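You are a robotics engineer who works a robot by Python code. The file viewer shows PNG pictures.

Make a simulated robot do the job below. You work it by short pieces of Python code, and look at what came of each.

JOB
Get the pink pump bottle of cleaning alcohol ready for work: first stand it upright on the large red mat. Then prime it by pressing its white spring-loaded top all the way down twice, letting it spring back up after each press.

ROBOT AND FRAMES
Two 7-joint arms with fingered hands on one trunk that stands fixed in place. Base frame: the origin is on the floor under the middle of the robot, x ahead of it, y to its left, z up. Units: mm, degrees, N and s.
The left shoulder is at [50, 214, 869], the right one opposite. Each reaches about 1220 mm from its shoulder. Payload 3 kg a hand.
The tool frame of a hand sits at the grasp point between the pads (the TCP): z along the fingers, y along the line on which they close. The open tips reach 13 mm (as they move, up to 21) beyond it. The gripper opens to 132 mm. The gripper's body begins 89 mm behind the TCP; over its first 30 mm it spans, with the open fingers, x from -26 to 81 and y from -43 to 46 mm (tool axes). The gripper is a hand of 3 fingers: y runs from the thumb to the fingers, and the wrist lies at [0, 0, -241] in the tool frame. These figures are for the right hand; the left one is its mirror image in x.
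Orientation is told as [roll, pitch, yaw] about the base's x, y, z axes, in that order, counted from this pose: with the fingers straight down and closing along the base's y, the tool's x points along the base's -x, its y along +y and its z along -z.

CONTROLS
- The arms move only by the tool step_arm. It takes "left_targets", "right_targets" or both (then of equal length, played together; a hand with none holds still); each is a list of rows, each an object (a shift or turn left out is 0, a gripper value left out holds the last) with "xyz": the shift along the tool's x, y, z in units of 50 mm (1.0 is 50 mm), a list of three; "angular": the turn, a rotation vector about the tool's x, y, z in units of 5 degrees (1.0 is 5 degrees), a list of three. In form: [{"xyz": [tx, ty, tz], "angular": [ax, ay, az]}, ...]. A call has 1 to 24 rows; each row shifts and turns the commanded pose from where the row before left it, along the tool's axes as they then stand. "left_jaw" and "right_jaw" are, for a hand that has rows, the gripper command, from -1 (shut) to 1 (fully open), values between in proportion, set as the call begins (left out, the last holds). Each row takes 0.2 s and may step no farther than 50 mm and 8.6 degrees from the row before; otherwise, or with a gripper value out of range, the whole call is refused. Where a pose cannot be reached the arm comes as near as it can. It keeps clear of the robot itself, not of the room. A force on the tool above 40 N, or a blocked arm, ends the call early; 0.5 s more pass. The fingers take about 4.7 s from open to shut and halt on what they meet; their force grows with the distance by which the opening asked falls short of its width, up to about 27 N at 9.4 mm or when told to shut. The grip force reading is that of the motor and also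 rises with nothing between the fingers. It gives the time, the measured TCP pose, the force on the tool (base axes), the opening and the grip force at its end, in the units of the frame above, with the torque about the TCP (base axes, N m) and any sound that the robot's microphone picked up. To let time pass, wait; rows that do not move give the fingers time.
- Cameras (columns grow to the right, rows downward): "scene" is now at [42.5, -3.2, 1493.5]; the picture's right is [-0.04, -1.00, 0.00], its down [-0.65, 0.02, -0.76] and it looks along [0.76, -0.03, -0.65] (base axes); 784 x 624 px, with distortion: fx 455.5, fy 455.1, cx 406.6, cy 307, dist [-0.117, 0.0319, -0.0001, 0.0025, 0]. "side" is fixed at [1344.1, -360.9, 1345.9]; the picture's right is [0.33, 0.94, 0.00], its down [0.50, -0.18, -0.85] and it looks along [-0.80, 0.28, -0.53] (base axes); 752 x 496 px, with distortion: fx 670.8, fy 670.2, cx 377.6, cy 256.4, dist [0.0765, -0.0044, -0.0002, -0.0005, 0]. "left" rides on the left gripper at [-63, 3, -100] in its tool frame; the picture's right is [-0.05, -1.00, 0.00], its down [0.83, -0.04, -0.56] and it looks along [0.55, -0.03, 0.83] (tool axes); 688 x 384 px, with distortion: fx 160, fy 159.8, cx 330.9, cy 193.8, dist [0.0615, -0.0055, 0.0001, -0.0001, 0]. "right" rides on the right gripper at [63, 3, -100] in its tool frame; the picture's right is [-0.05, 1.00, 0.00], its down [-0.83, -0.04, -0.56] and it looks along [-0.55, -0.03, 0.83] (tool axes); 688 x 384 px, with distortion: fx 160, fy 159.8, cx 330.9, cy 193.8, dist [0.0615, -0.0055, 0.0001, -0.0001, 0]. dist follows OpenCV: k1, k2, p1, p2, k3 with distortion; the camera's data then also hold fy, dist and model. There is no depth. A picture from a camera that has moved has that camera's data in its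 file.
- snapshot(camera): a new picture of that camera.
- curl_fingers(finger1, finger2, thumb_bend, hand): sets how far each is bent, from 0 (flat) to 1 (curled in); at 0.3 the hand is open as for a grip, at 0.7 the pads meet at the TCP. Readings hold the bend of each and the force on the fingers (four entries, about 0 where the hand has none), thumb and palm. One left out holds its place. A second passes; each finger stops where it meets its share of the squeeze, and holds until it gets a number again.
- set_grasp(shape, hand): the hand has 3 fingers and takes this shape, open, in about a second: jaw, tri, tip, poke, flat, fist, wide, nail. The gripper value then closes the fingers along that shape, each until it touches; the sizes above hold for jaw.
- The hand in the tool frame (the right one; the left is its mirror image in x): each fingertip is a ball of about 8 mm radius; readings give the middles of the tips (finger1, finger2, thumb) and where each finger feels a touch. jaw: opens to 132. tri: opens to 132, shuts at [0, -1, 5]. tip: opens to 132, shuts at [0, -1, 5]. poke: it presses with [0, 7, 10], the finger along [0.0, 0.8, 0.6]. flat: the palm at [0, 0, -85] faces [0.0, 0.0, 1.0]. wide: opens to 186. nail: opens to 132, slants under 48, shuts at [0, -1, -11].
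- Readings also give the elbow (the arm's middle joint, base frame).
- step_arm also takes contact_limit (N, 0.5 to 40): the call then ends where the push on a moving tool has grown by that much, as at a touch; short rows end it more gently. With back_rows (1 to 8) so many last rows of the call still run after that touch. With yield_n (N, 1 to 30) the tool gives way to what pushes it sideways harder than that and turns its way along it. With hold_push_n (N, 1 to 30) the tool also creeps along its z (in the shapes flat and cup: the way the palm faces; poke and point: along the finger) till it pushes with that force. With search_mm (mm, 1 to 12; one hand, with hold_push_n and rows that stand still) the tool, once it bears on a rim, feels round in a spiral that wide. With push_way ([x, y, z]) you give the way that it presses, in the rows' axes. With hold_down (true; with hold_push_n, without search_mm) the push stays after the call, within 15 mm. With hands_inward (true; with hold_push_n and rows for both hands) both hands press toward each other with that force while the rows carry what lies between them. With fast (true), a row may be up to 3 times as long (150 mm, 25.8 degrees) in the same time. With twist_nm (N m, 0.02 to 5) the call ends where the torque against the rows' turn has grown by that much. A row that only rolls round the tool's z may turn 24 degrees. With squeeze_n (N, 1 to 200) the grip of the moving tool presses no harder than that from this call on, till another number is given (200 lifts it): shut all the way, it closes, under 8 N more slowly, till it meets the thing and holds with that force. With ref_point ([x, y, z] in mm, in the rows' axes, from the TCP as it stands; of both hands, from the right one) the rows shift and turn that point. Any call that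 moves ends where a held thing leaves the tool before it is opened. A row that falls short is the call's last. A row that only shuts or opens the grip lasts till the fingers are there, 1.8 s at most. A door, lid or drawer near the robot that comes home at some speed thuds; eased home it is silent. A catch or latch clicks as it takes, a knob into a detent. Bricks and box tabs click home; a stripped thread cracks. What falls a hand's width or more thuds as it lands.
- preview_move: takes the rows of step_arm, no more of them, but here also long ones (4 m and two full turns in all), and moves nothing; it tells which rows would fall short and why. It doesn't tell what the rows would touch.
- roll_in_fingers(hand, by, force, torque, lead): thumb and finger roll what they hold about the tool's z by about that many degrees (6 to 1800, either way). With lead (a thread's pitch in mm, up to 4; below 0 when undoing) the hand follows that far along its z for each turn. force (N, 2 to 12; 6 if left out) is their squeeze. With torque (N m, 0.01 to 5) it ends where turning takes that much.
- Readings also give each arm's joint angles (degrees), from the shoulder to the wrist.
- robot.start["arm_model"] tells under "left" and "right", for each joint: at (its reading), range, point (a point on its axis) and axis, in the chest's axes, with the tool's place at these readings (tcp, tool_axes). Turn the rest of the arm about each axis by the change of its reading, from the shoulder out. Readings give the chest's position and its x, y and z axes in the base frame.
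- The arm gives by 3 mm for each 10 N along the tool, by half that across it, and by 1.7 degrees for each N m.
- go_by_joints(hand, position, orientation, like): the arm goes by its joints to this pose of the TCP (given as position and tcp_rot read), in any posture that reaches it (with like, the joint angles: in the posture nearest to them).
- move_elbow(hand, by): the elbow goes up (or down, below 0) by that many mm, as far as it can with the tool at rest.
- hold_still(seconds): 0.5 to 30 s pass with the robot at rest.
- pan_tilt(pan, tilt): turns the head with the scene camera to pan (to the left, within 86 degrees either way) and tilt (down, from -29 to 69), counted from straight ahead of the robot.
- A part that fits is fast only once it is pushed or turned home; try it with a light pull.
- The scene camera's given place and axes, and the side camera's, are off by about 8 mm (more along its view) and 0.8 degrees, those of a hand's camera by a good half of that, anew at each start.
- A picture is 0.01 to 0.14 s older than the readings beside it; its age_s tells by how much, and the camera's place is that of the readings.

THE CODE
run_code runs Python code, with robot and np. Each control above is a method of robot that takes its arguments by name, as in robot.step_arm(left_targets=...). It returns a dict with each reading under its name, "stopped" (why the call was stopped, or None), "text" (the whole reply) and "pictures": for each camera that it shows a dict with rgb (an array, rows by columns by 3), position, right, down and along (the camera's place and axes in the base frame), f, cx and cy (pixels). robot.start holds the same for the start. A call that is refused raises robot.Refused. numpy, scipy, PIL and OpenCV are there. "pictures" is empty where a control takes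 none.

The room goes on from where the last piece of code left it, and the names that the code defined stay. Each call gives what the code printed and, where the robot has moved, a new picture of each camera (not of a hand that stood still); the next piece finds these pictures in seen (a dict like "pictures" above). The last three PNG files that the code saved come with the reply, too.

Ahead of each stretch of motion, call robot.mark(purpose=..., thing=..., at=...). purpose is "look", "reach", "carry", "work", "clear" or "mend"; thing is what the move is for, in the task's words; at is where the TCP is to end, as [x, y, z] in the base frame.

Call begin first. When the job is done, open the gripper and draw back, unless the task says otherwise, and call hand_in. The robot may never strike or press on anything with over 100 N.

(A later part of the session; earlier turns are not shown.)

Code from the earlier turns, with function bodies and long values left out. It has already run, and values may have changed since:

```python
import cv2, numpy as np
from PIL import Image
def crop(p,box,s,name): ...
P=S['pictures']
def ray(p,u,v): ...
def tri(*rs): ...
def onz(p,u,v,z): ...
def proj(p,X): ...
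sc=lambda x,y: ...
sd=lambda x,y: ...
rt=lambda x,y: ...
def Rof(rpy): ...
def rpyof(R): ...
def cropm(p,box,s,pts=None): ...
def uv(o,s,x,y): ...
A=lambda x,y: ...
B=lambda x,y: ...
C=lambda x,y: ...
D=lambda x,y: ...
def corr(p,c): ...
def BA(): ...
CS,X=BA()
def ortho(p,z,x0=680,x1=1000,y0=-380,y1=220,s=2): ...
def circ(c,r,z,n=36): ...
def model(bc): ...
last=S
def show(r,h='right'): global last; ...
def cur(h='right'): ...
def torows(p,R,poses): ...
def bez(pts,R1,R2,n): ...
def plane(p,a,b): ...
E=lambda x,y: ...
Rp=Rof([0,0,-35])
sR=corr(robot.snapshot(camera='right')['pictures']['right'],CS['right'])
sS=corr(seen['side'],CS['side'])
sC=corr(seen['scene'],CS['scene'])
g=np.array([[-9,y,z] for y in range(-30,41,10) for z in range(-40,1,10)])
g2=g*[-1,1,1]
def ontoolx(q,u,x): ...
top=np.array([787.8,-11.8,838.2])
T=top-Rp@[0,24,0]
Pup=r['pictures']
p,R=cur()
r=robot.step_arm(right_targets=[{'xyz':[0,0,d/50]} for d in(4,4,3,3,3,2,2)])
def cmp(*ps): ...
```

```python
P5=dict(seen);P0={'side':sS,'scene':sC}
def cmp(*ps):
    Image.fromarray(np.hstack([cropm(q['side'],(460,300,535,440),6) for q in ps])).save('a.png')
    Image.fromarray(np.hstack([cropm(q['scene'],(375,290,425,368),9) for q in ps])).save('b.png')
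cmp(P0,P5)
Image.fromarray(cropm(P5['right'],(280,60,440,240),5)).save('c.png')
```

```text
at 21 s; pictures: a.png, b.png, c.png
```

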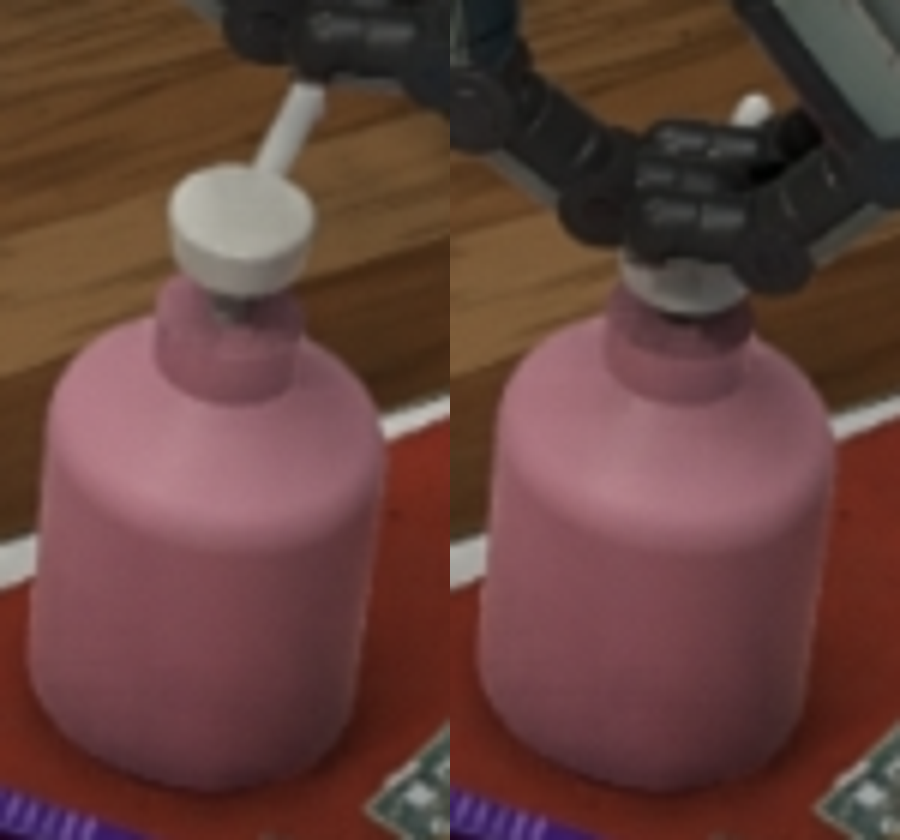

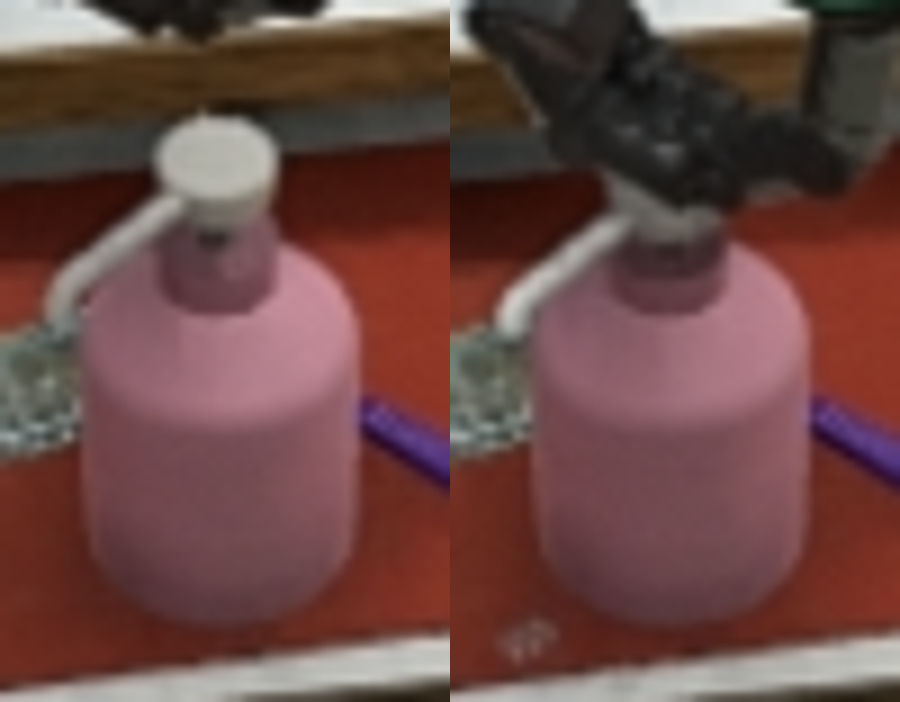

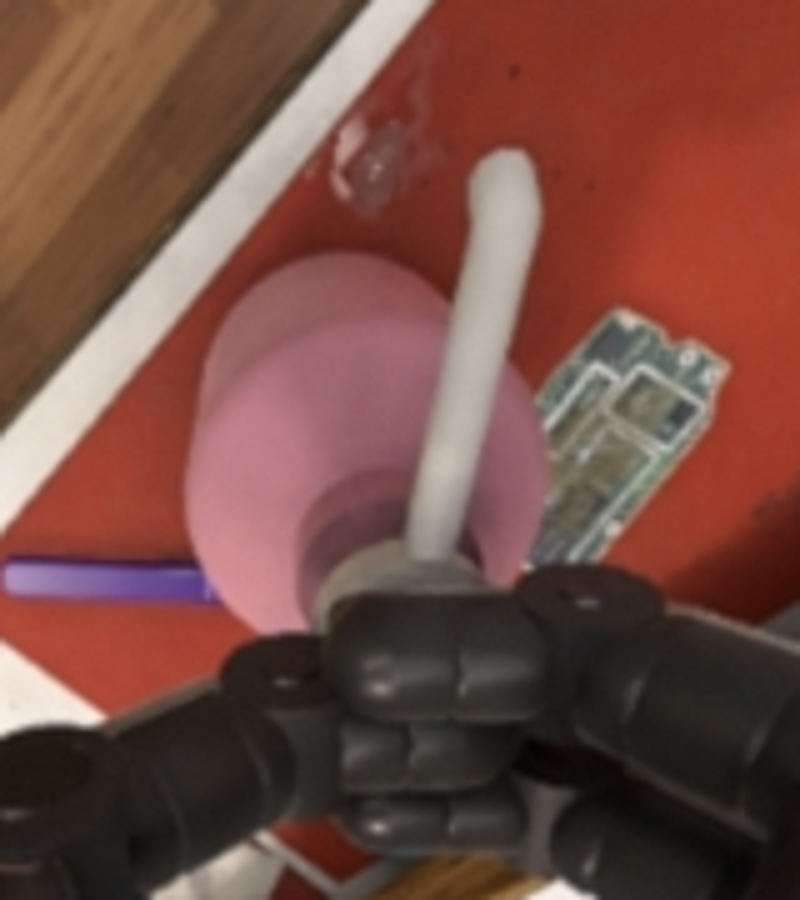

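```python
down=21
for ds in[(3,3,3,2),(2,2),(2,1),(2,1)]:
    r=robot.step_arm(right_targets=[{'xyz':[0,0,d/50]} for d in ds]);down+=sum(ds);show(r)
    f=r['right_contact_force']
    if r['stopped'] or f[2]>16 or np.hypot(f[0],f[1])>3: break
print(down)
P6={c:robot.snapshot(camera=c)['pictures'][c] for c in('side','scene')}
cmp(P0,P5,P6)
```

```text
t 21.9 stopped None
  position [776.7, -31.9, 814.2]
  tcp_rot [0.1, -0.4, -35.0]
  contact_force [-0.8, -3.7, 14.0]
  wrist_torque [0.19, -0.13, -0.02]
  width 0.2
  grasp_force 0.0
  finger forces [0.0, 0.0, 0.0, 0.0, 0.1, 0.0]
  fingertips [[12.6, 19.3, -22.2], [-11.9, 19.0, -22.1], [0.5, 27.8, -20.7]]
32
at 22 s; pictures: scene, right, side, a.png, b.png
```

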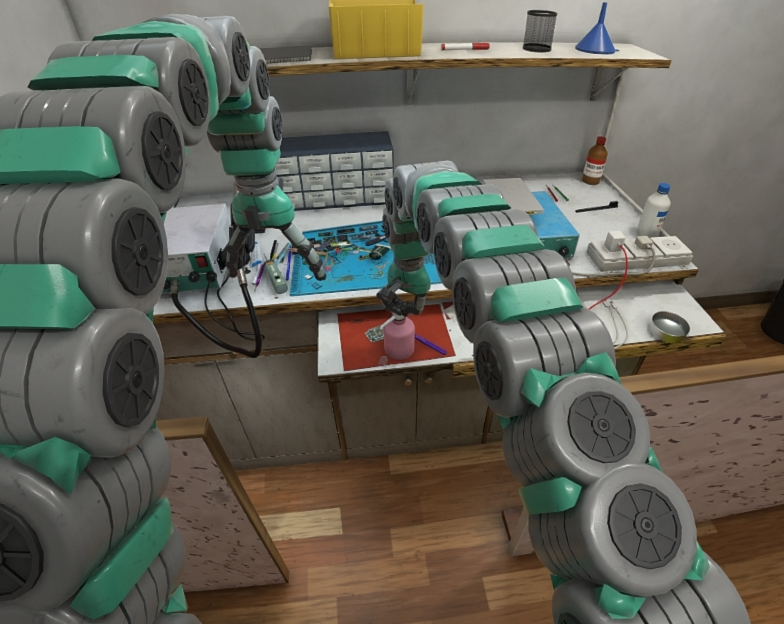

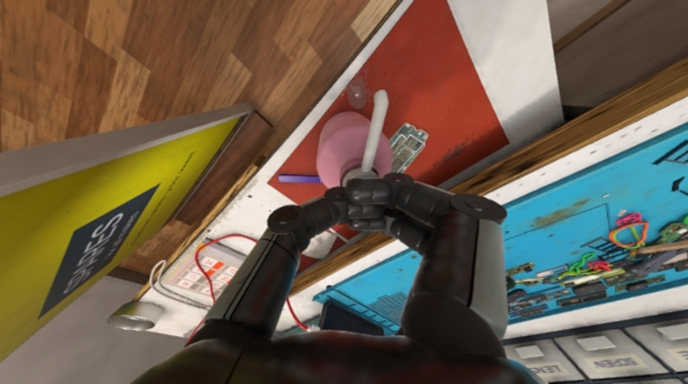

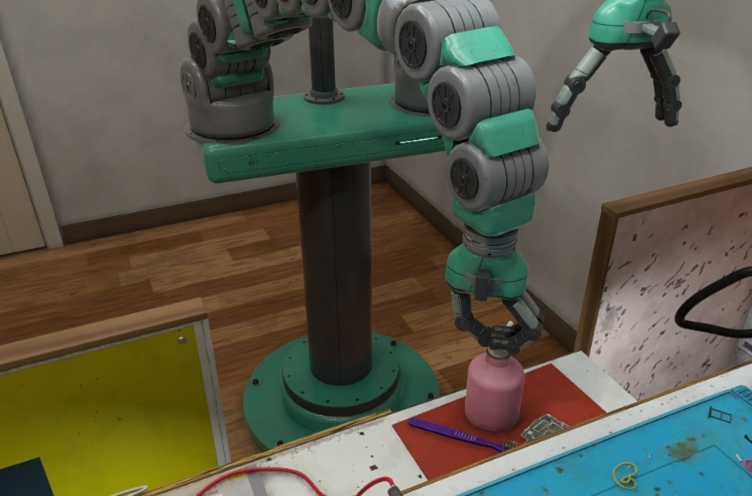

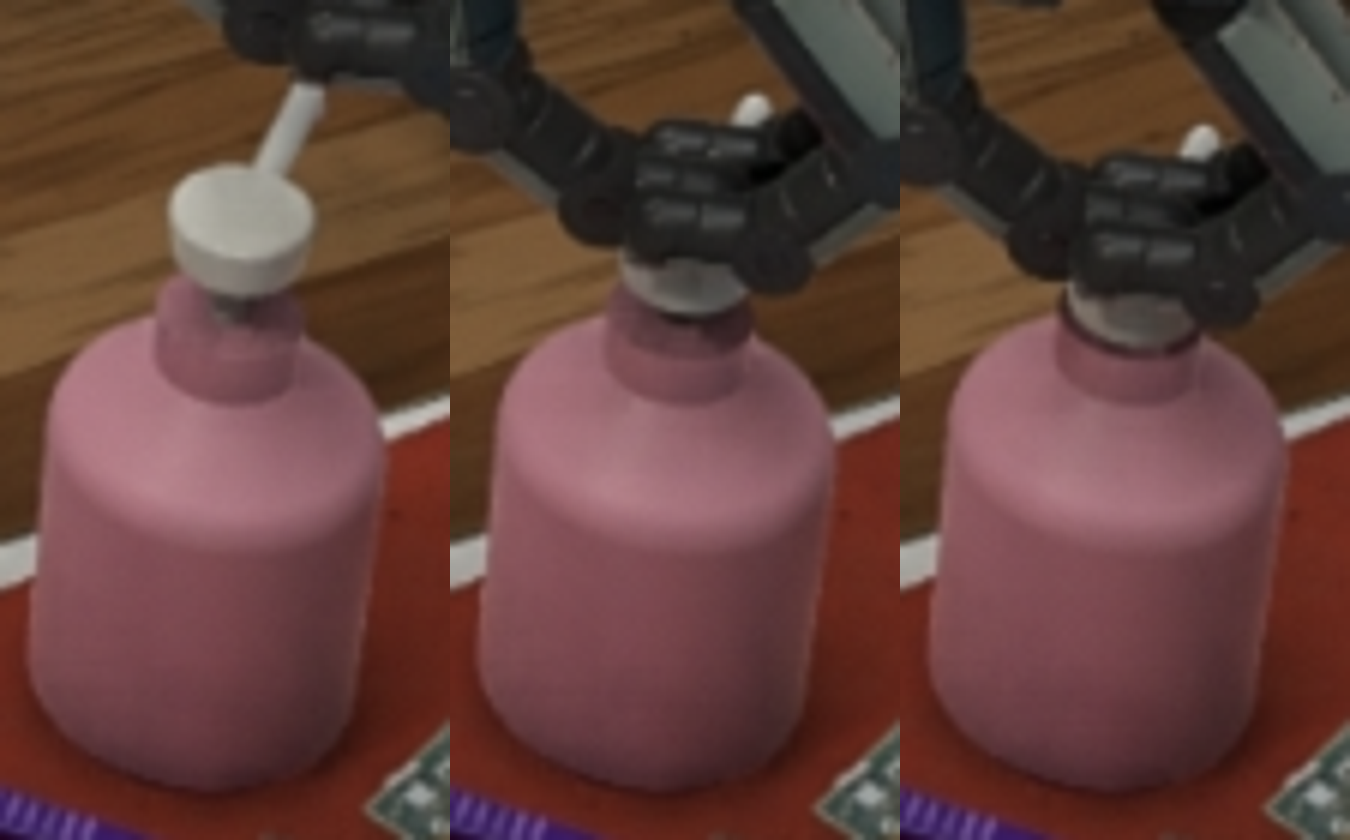

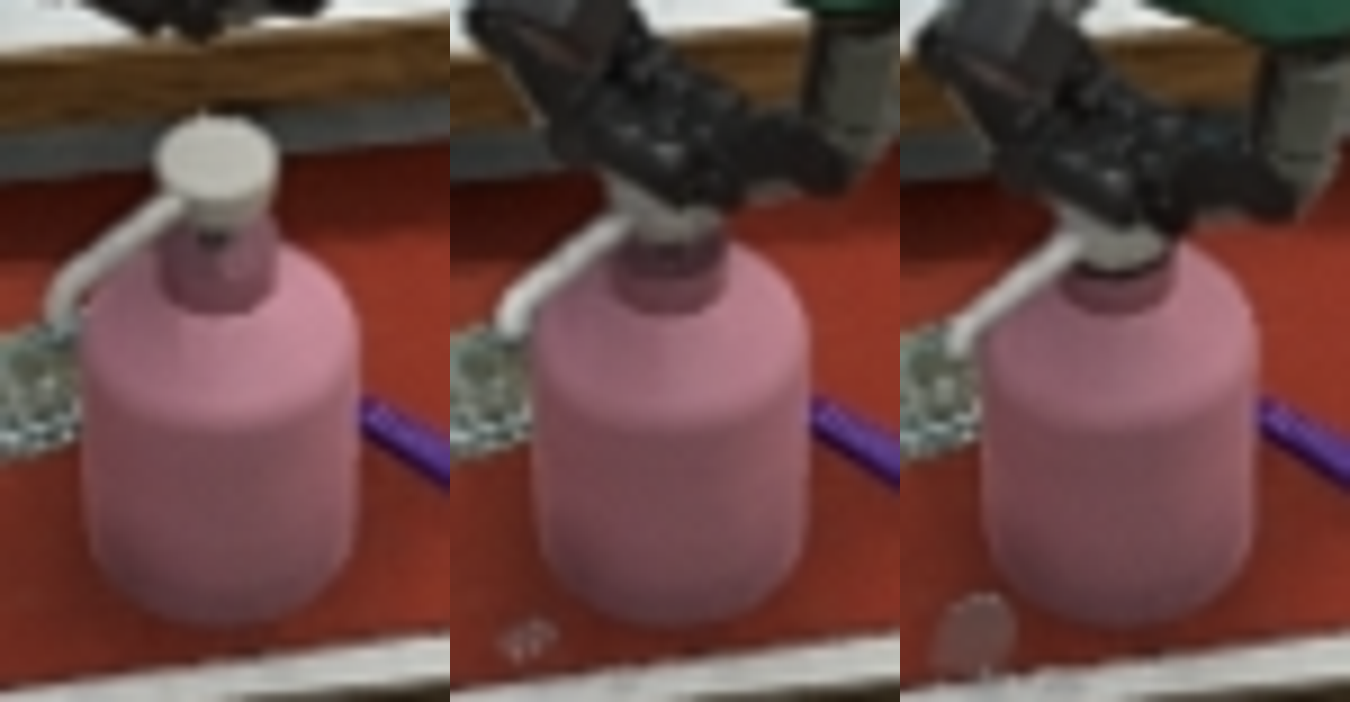

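```python
v=Rp.T@np.array([-0.1,-0.5,-1.5])/50
r=robot.step_arm(right_targets=[{'xyz':v.tolist()}]*2);down+=3;show(r)
P7={c:robot.snapshot(camera=c)['pictures'][c] for c in('side','scene')}
cmp(P0,P6,P7)
```

```text
t 22.4 stopped None
  position [775.9, -31.7, 813.0]
  tcp_rot [0.3, -0.3, -35.0]
  contact_force [-1.6, -0.4, 16.1]
  wrist_torque [0.19, -0.11, 0.03]
  width 0.2
  grasp_force 0.0
  finger forces [0.0, 0.0, 0.0, 0.0, 0.0, 0.0]
  fingertips [[12.4, 18.3, -22.8], [-11.9, 19.0, -22.1], [0.5, 27.8, -20.7]]
at 22 s; pictures: scene, side, a.png, b.png
```

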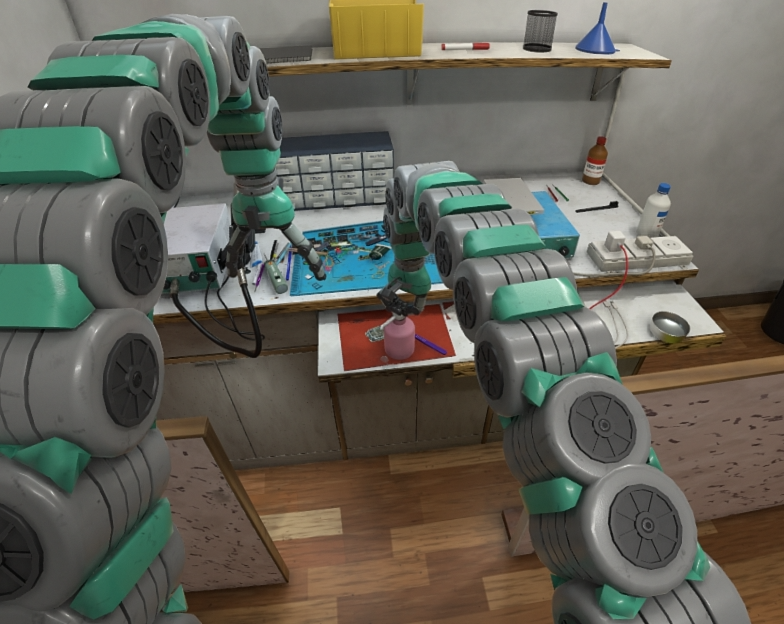

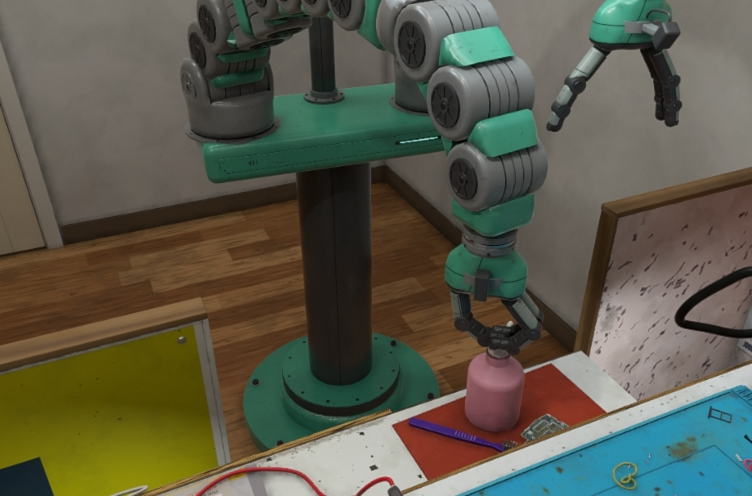

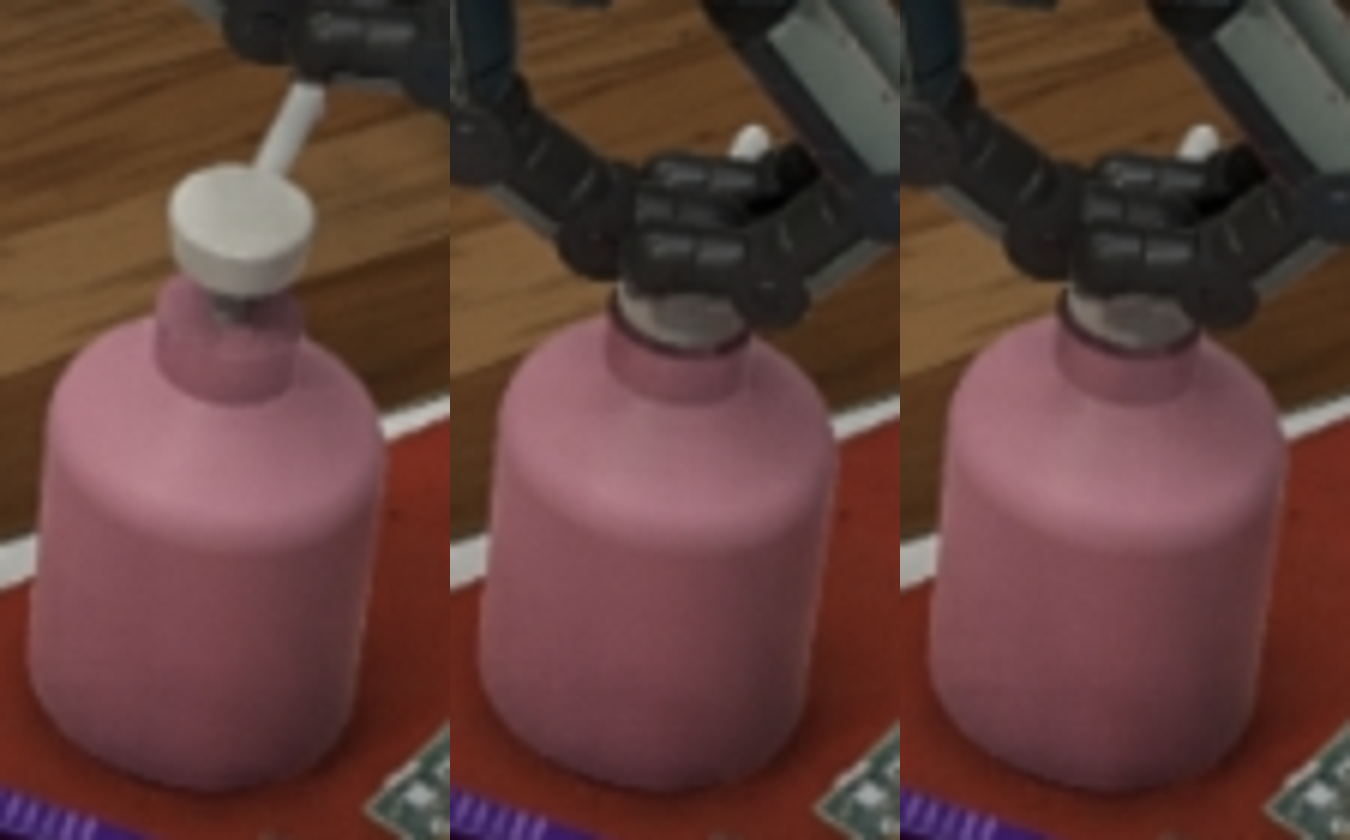

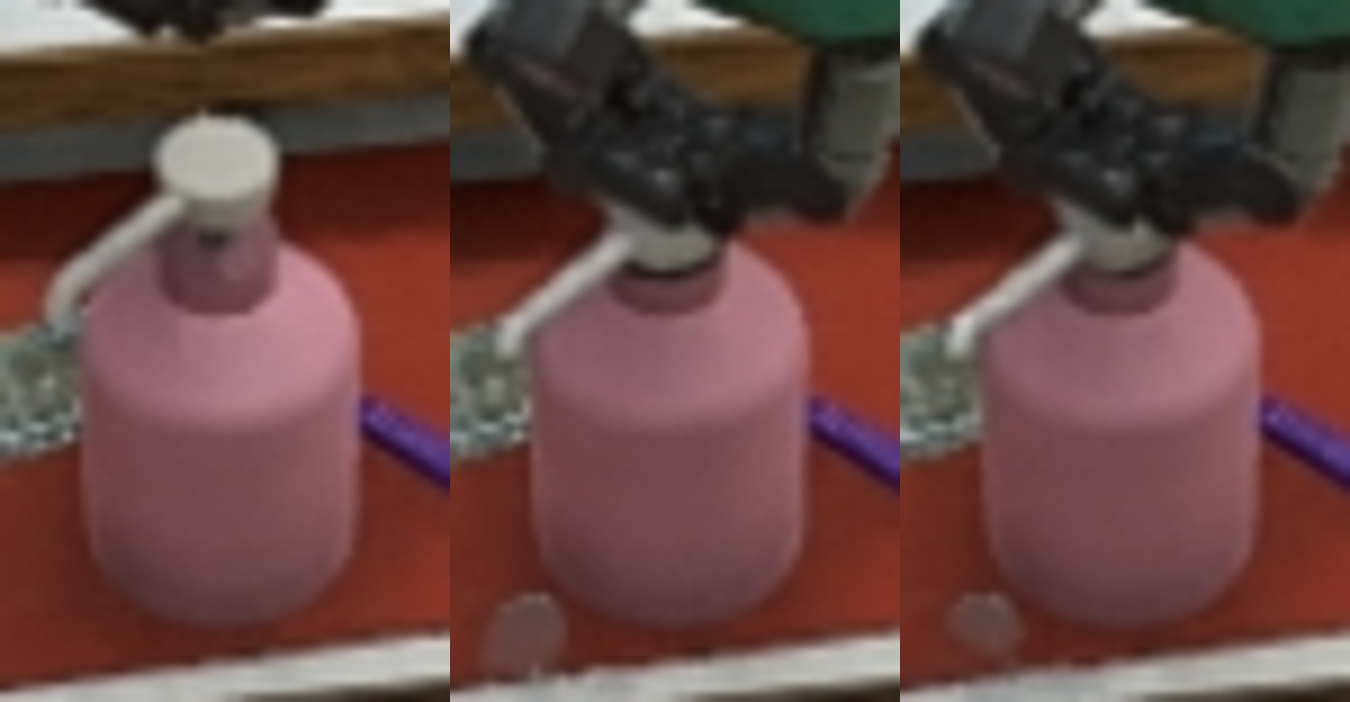

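```python
robot.mark(purpose='work',thing='white spring-loaded top of the pump bottle',at=[775,-32,836])
r=robot.step_arm(right_targets=[{'xyz':[0,0,-d/50]} for d in(5,7,7,7,4)]);show(r)
P8={c:robot.snapshot(camera=c)['pictures'][c] for c in('side','scene')}
cmp(P0,P7,P8)
```

```text
t 23.9 stopped None
  position [775.0, -33.2, 835.4]
  tcp_rot [-0.3, -0.1, -34.9]
  contact_force [-0.1, 0.1, -0.4]
  wrist_torque [0.01, -0.01, -0.02]
  width 0.2
  grasp_force 0.0
  finger forces [0.0, 0.0, 0.0, 0.0, 0.0, 0.0]
  fingertips [[12.4, 18.3, -22.8], [-11.9, 19.0, -22.1], [0.5, 27.8, -20.7]]
at 24 s; pictures: scene, right, side, a.png, b.png
```

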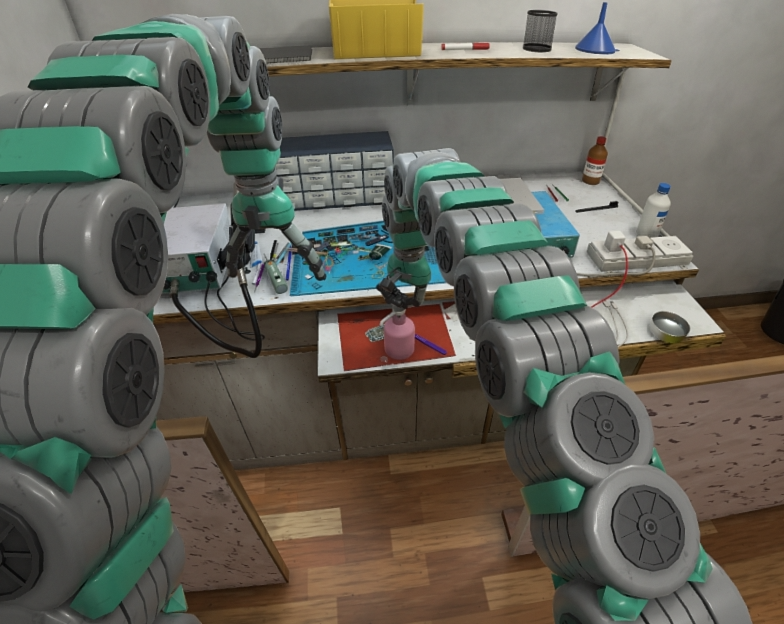

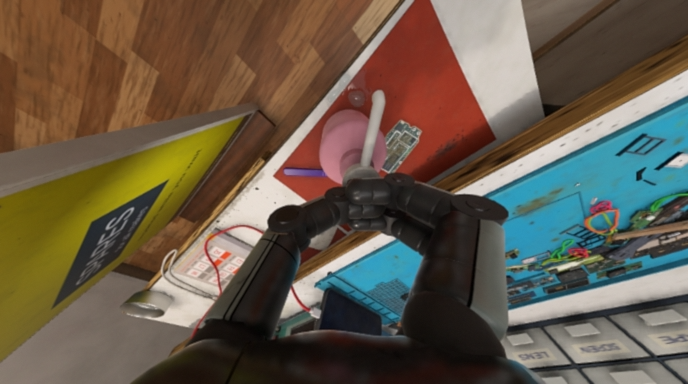

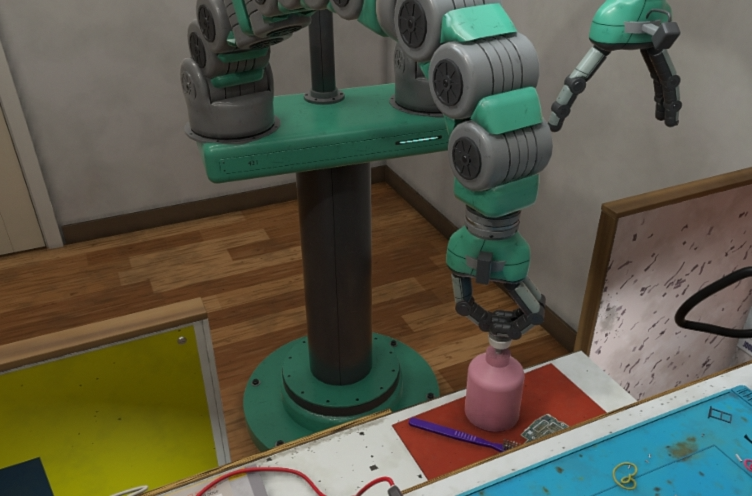

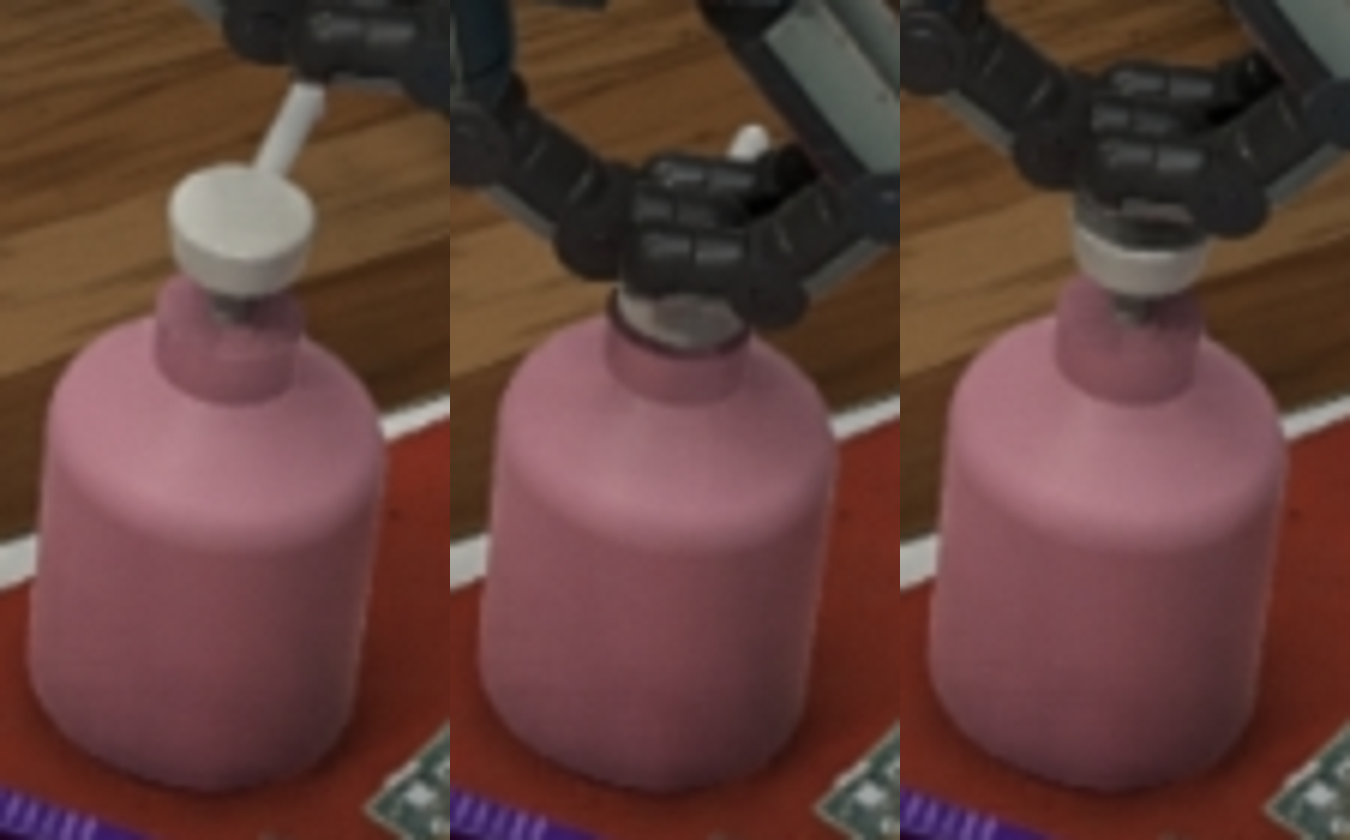

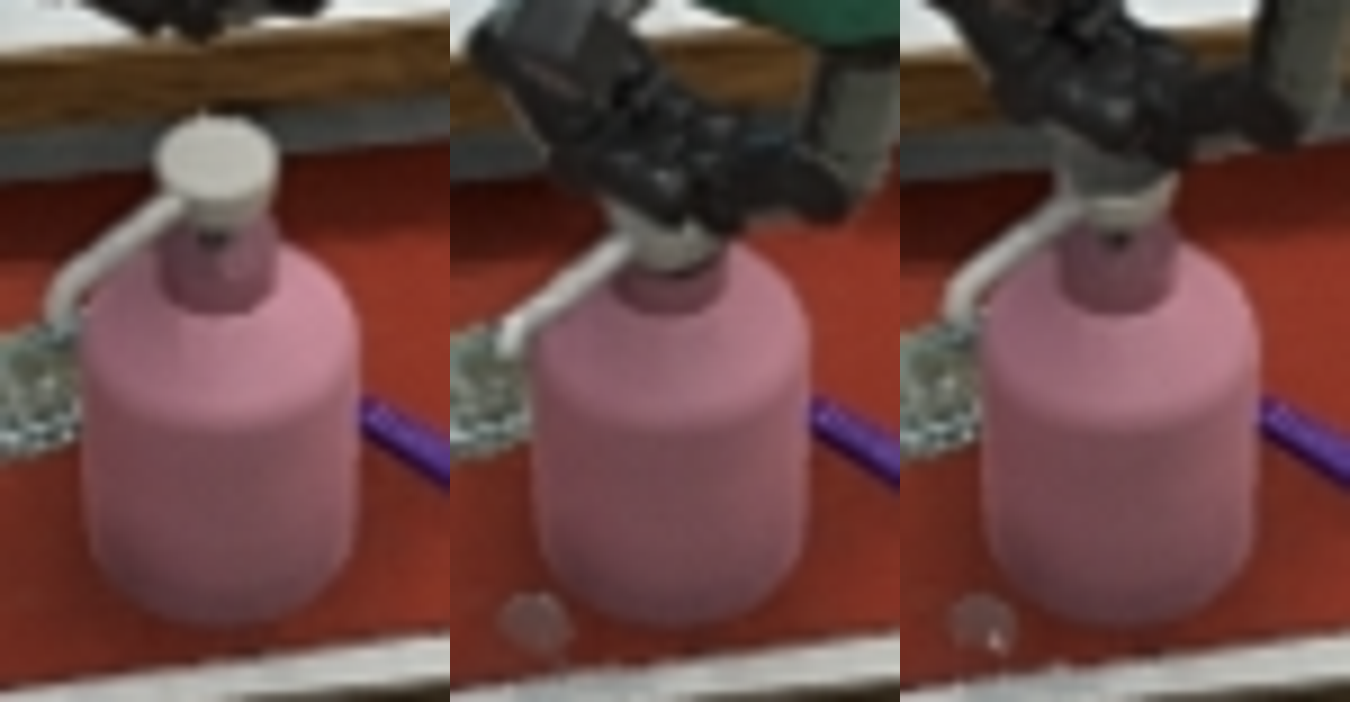

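```python
robot.mark(purpose='work',thing='white spring-loaded top of the pump bottle',at=[776,-32,812])
ds=(4,3,2.5,2,2,2,2,2,2,2,2,2,2,1.5,1);print(sum(ds))
r=robot.step_arm(right_targets=[{'xyz':[0,0,d/50]} for d in ds]);show(r)
P9={c:robot.snapshot(camera=c)['pictures'][c] for c in('side','scene')}
cmp(P0,P7,P9)
```

```text
32.0
t 27.3 stopped None
  position [775.9, -35.5, 811.7]
  tcp_rot [0.4, -0.4, -34.9]
  contact_force [-2.3, -0.7, 20.0]
  wrist_torque [0.25, -0.15, 0.0]
  width 0.2
  grasp_force 0.0
  finger forces [0.0, 0.1, 0.1, 0.1, 0.0, 0.0]
  fingertips [[11.7, 19.8, -22.8], [-11.8, 20.1, -23.6], [-0.2, 29.4, -21.5]]
at 27 s; pictures: scene, right, side, a.png, b.png
```

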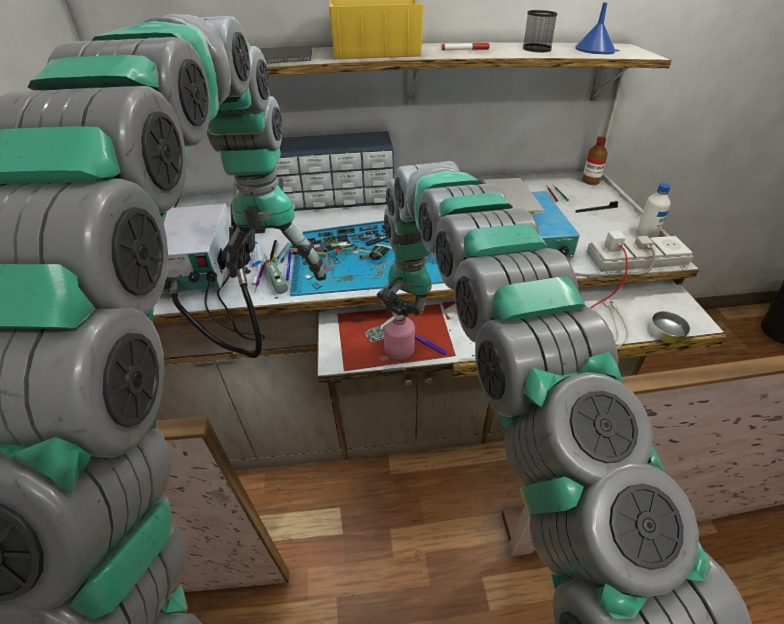

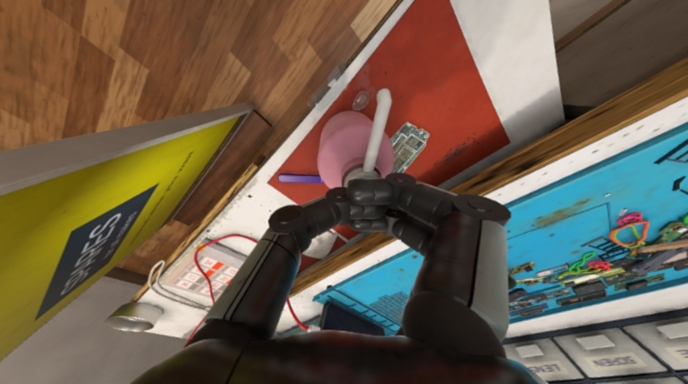

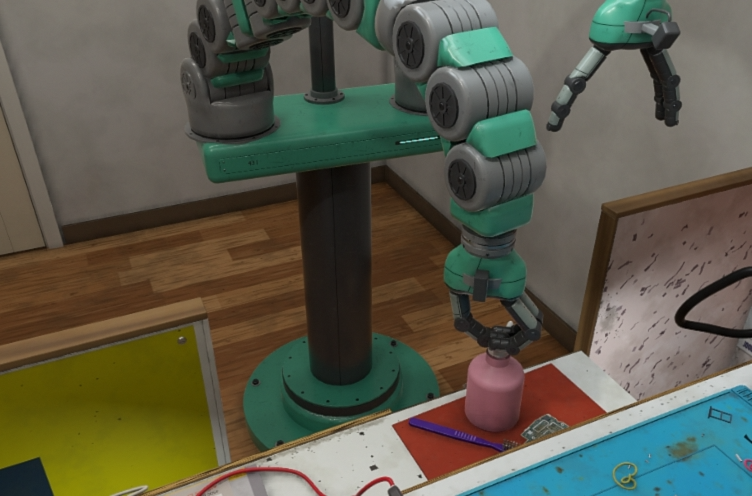

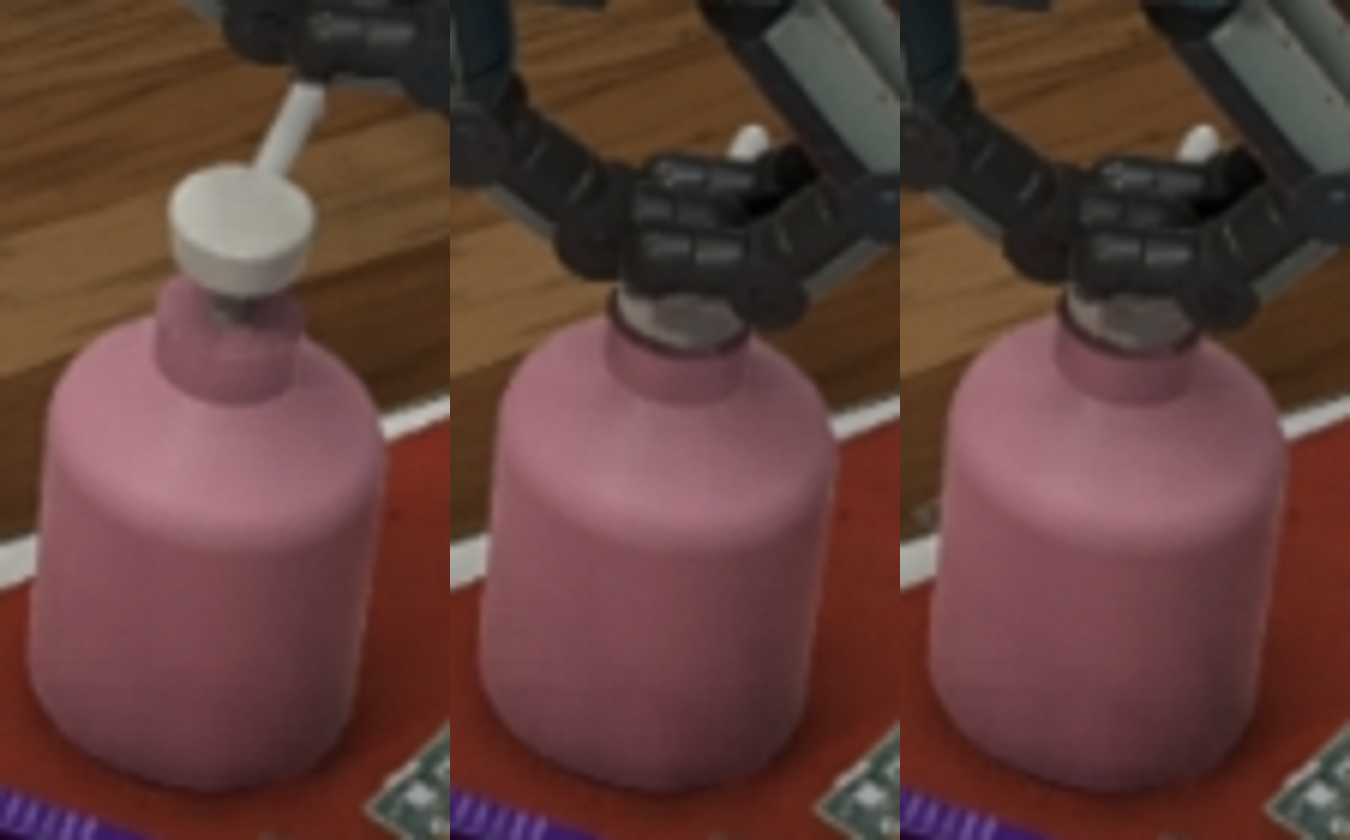

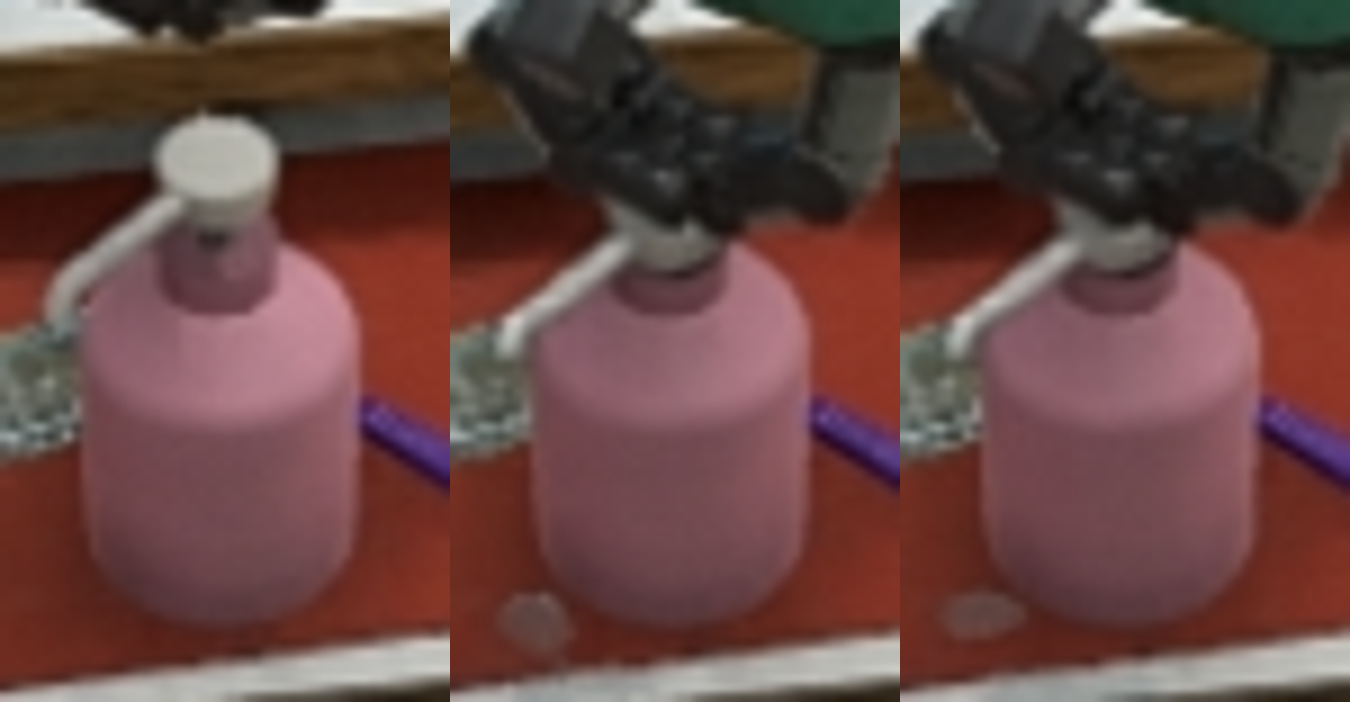

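```python
p,R=cur();End=np.array([715,-110,970.])
robot.mark(purpose='clear',thing='pink pump bottle',at=End.tolist())
poses=[(p+[0,0,z],Rp) for z in(5,12,20,30)]
q0=p+[0,0,30];c=p+[0,0,115]
for t in(.09,.22,.38,.55,.72,.86,.95,1): poses.append(((1-t)**2*q0+2*t*(1-t)*c+t*t*End,Rp))
r=robot.step_arm(right_targets=torows(p,Rp,poses));show(r)
r=robot.set_grasp(shape='jaw',hand='right');show(r)
PA={c:robot.snapshot(camera=c)['pictures'][c] for c in('side','scene','right')}
cmp(P0,P9,PA)
Image.fromarray(np.vstack([cropm(q['scene'],(310,285,470,385),6) for q in(P,PA)])).save('b.png')
Image.fromarray(cropm(PA['right'],(280,90,480,250),5)).save('c.png')
```

```text
t 30.2 stopped None
  position [714.1, -105.4, 961.8]
  tcp_rot [-0.2, -0.2, -34.9]
  contact_force [0.7, 0.1, 0.7]
  wrist_torque [0.02, 0.06, 0.02]
  width 0.2
  grasp_force 0.0
  finger forces [0.0, 0.0, 0.1, 0.0, 0.1, 0.0]
  fingertips [[12.3, 19.4, -22.9], [-11.6, 19.6, -22.5], [-0.3, 28.5, -20.6]]
t 31.1 stopped None
  position [713.7, -105.2, 962.1]
  tcp_rot [-0.3, -0.2, -34.9]
  contact_force [-0.2, -0.5, 0.1]
  wrist_torque [0.0, 0.02, 0.03]
  width 132.0
  grasp_force 0.1
  finger forces [0.0, 0.0, 0.1, 0.0, 0.0, 0.0]
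  fingertips [[11.8, 76.1, 5.3], [-11.9, 75.6, 5.5], [0.2, -73.7, 6.2]]
at 31 s; pictures: scene, right, side, a.png, b.png, c.png
```

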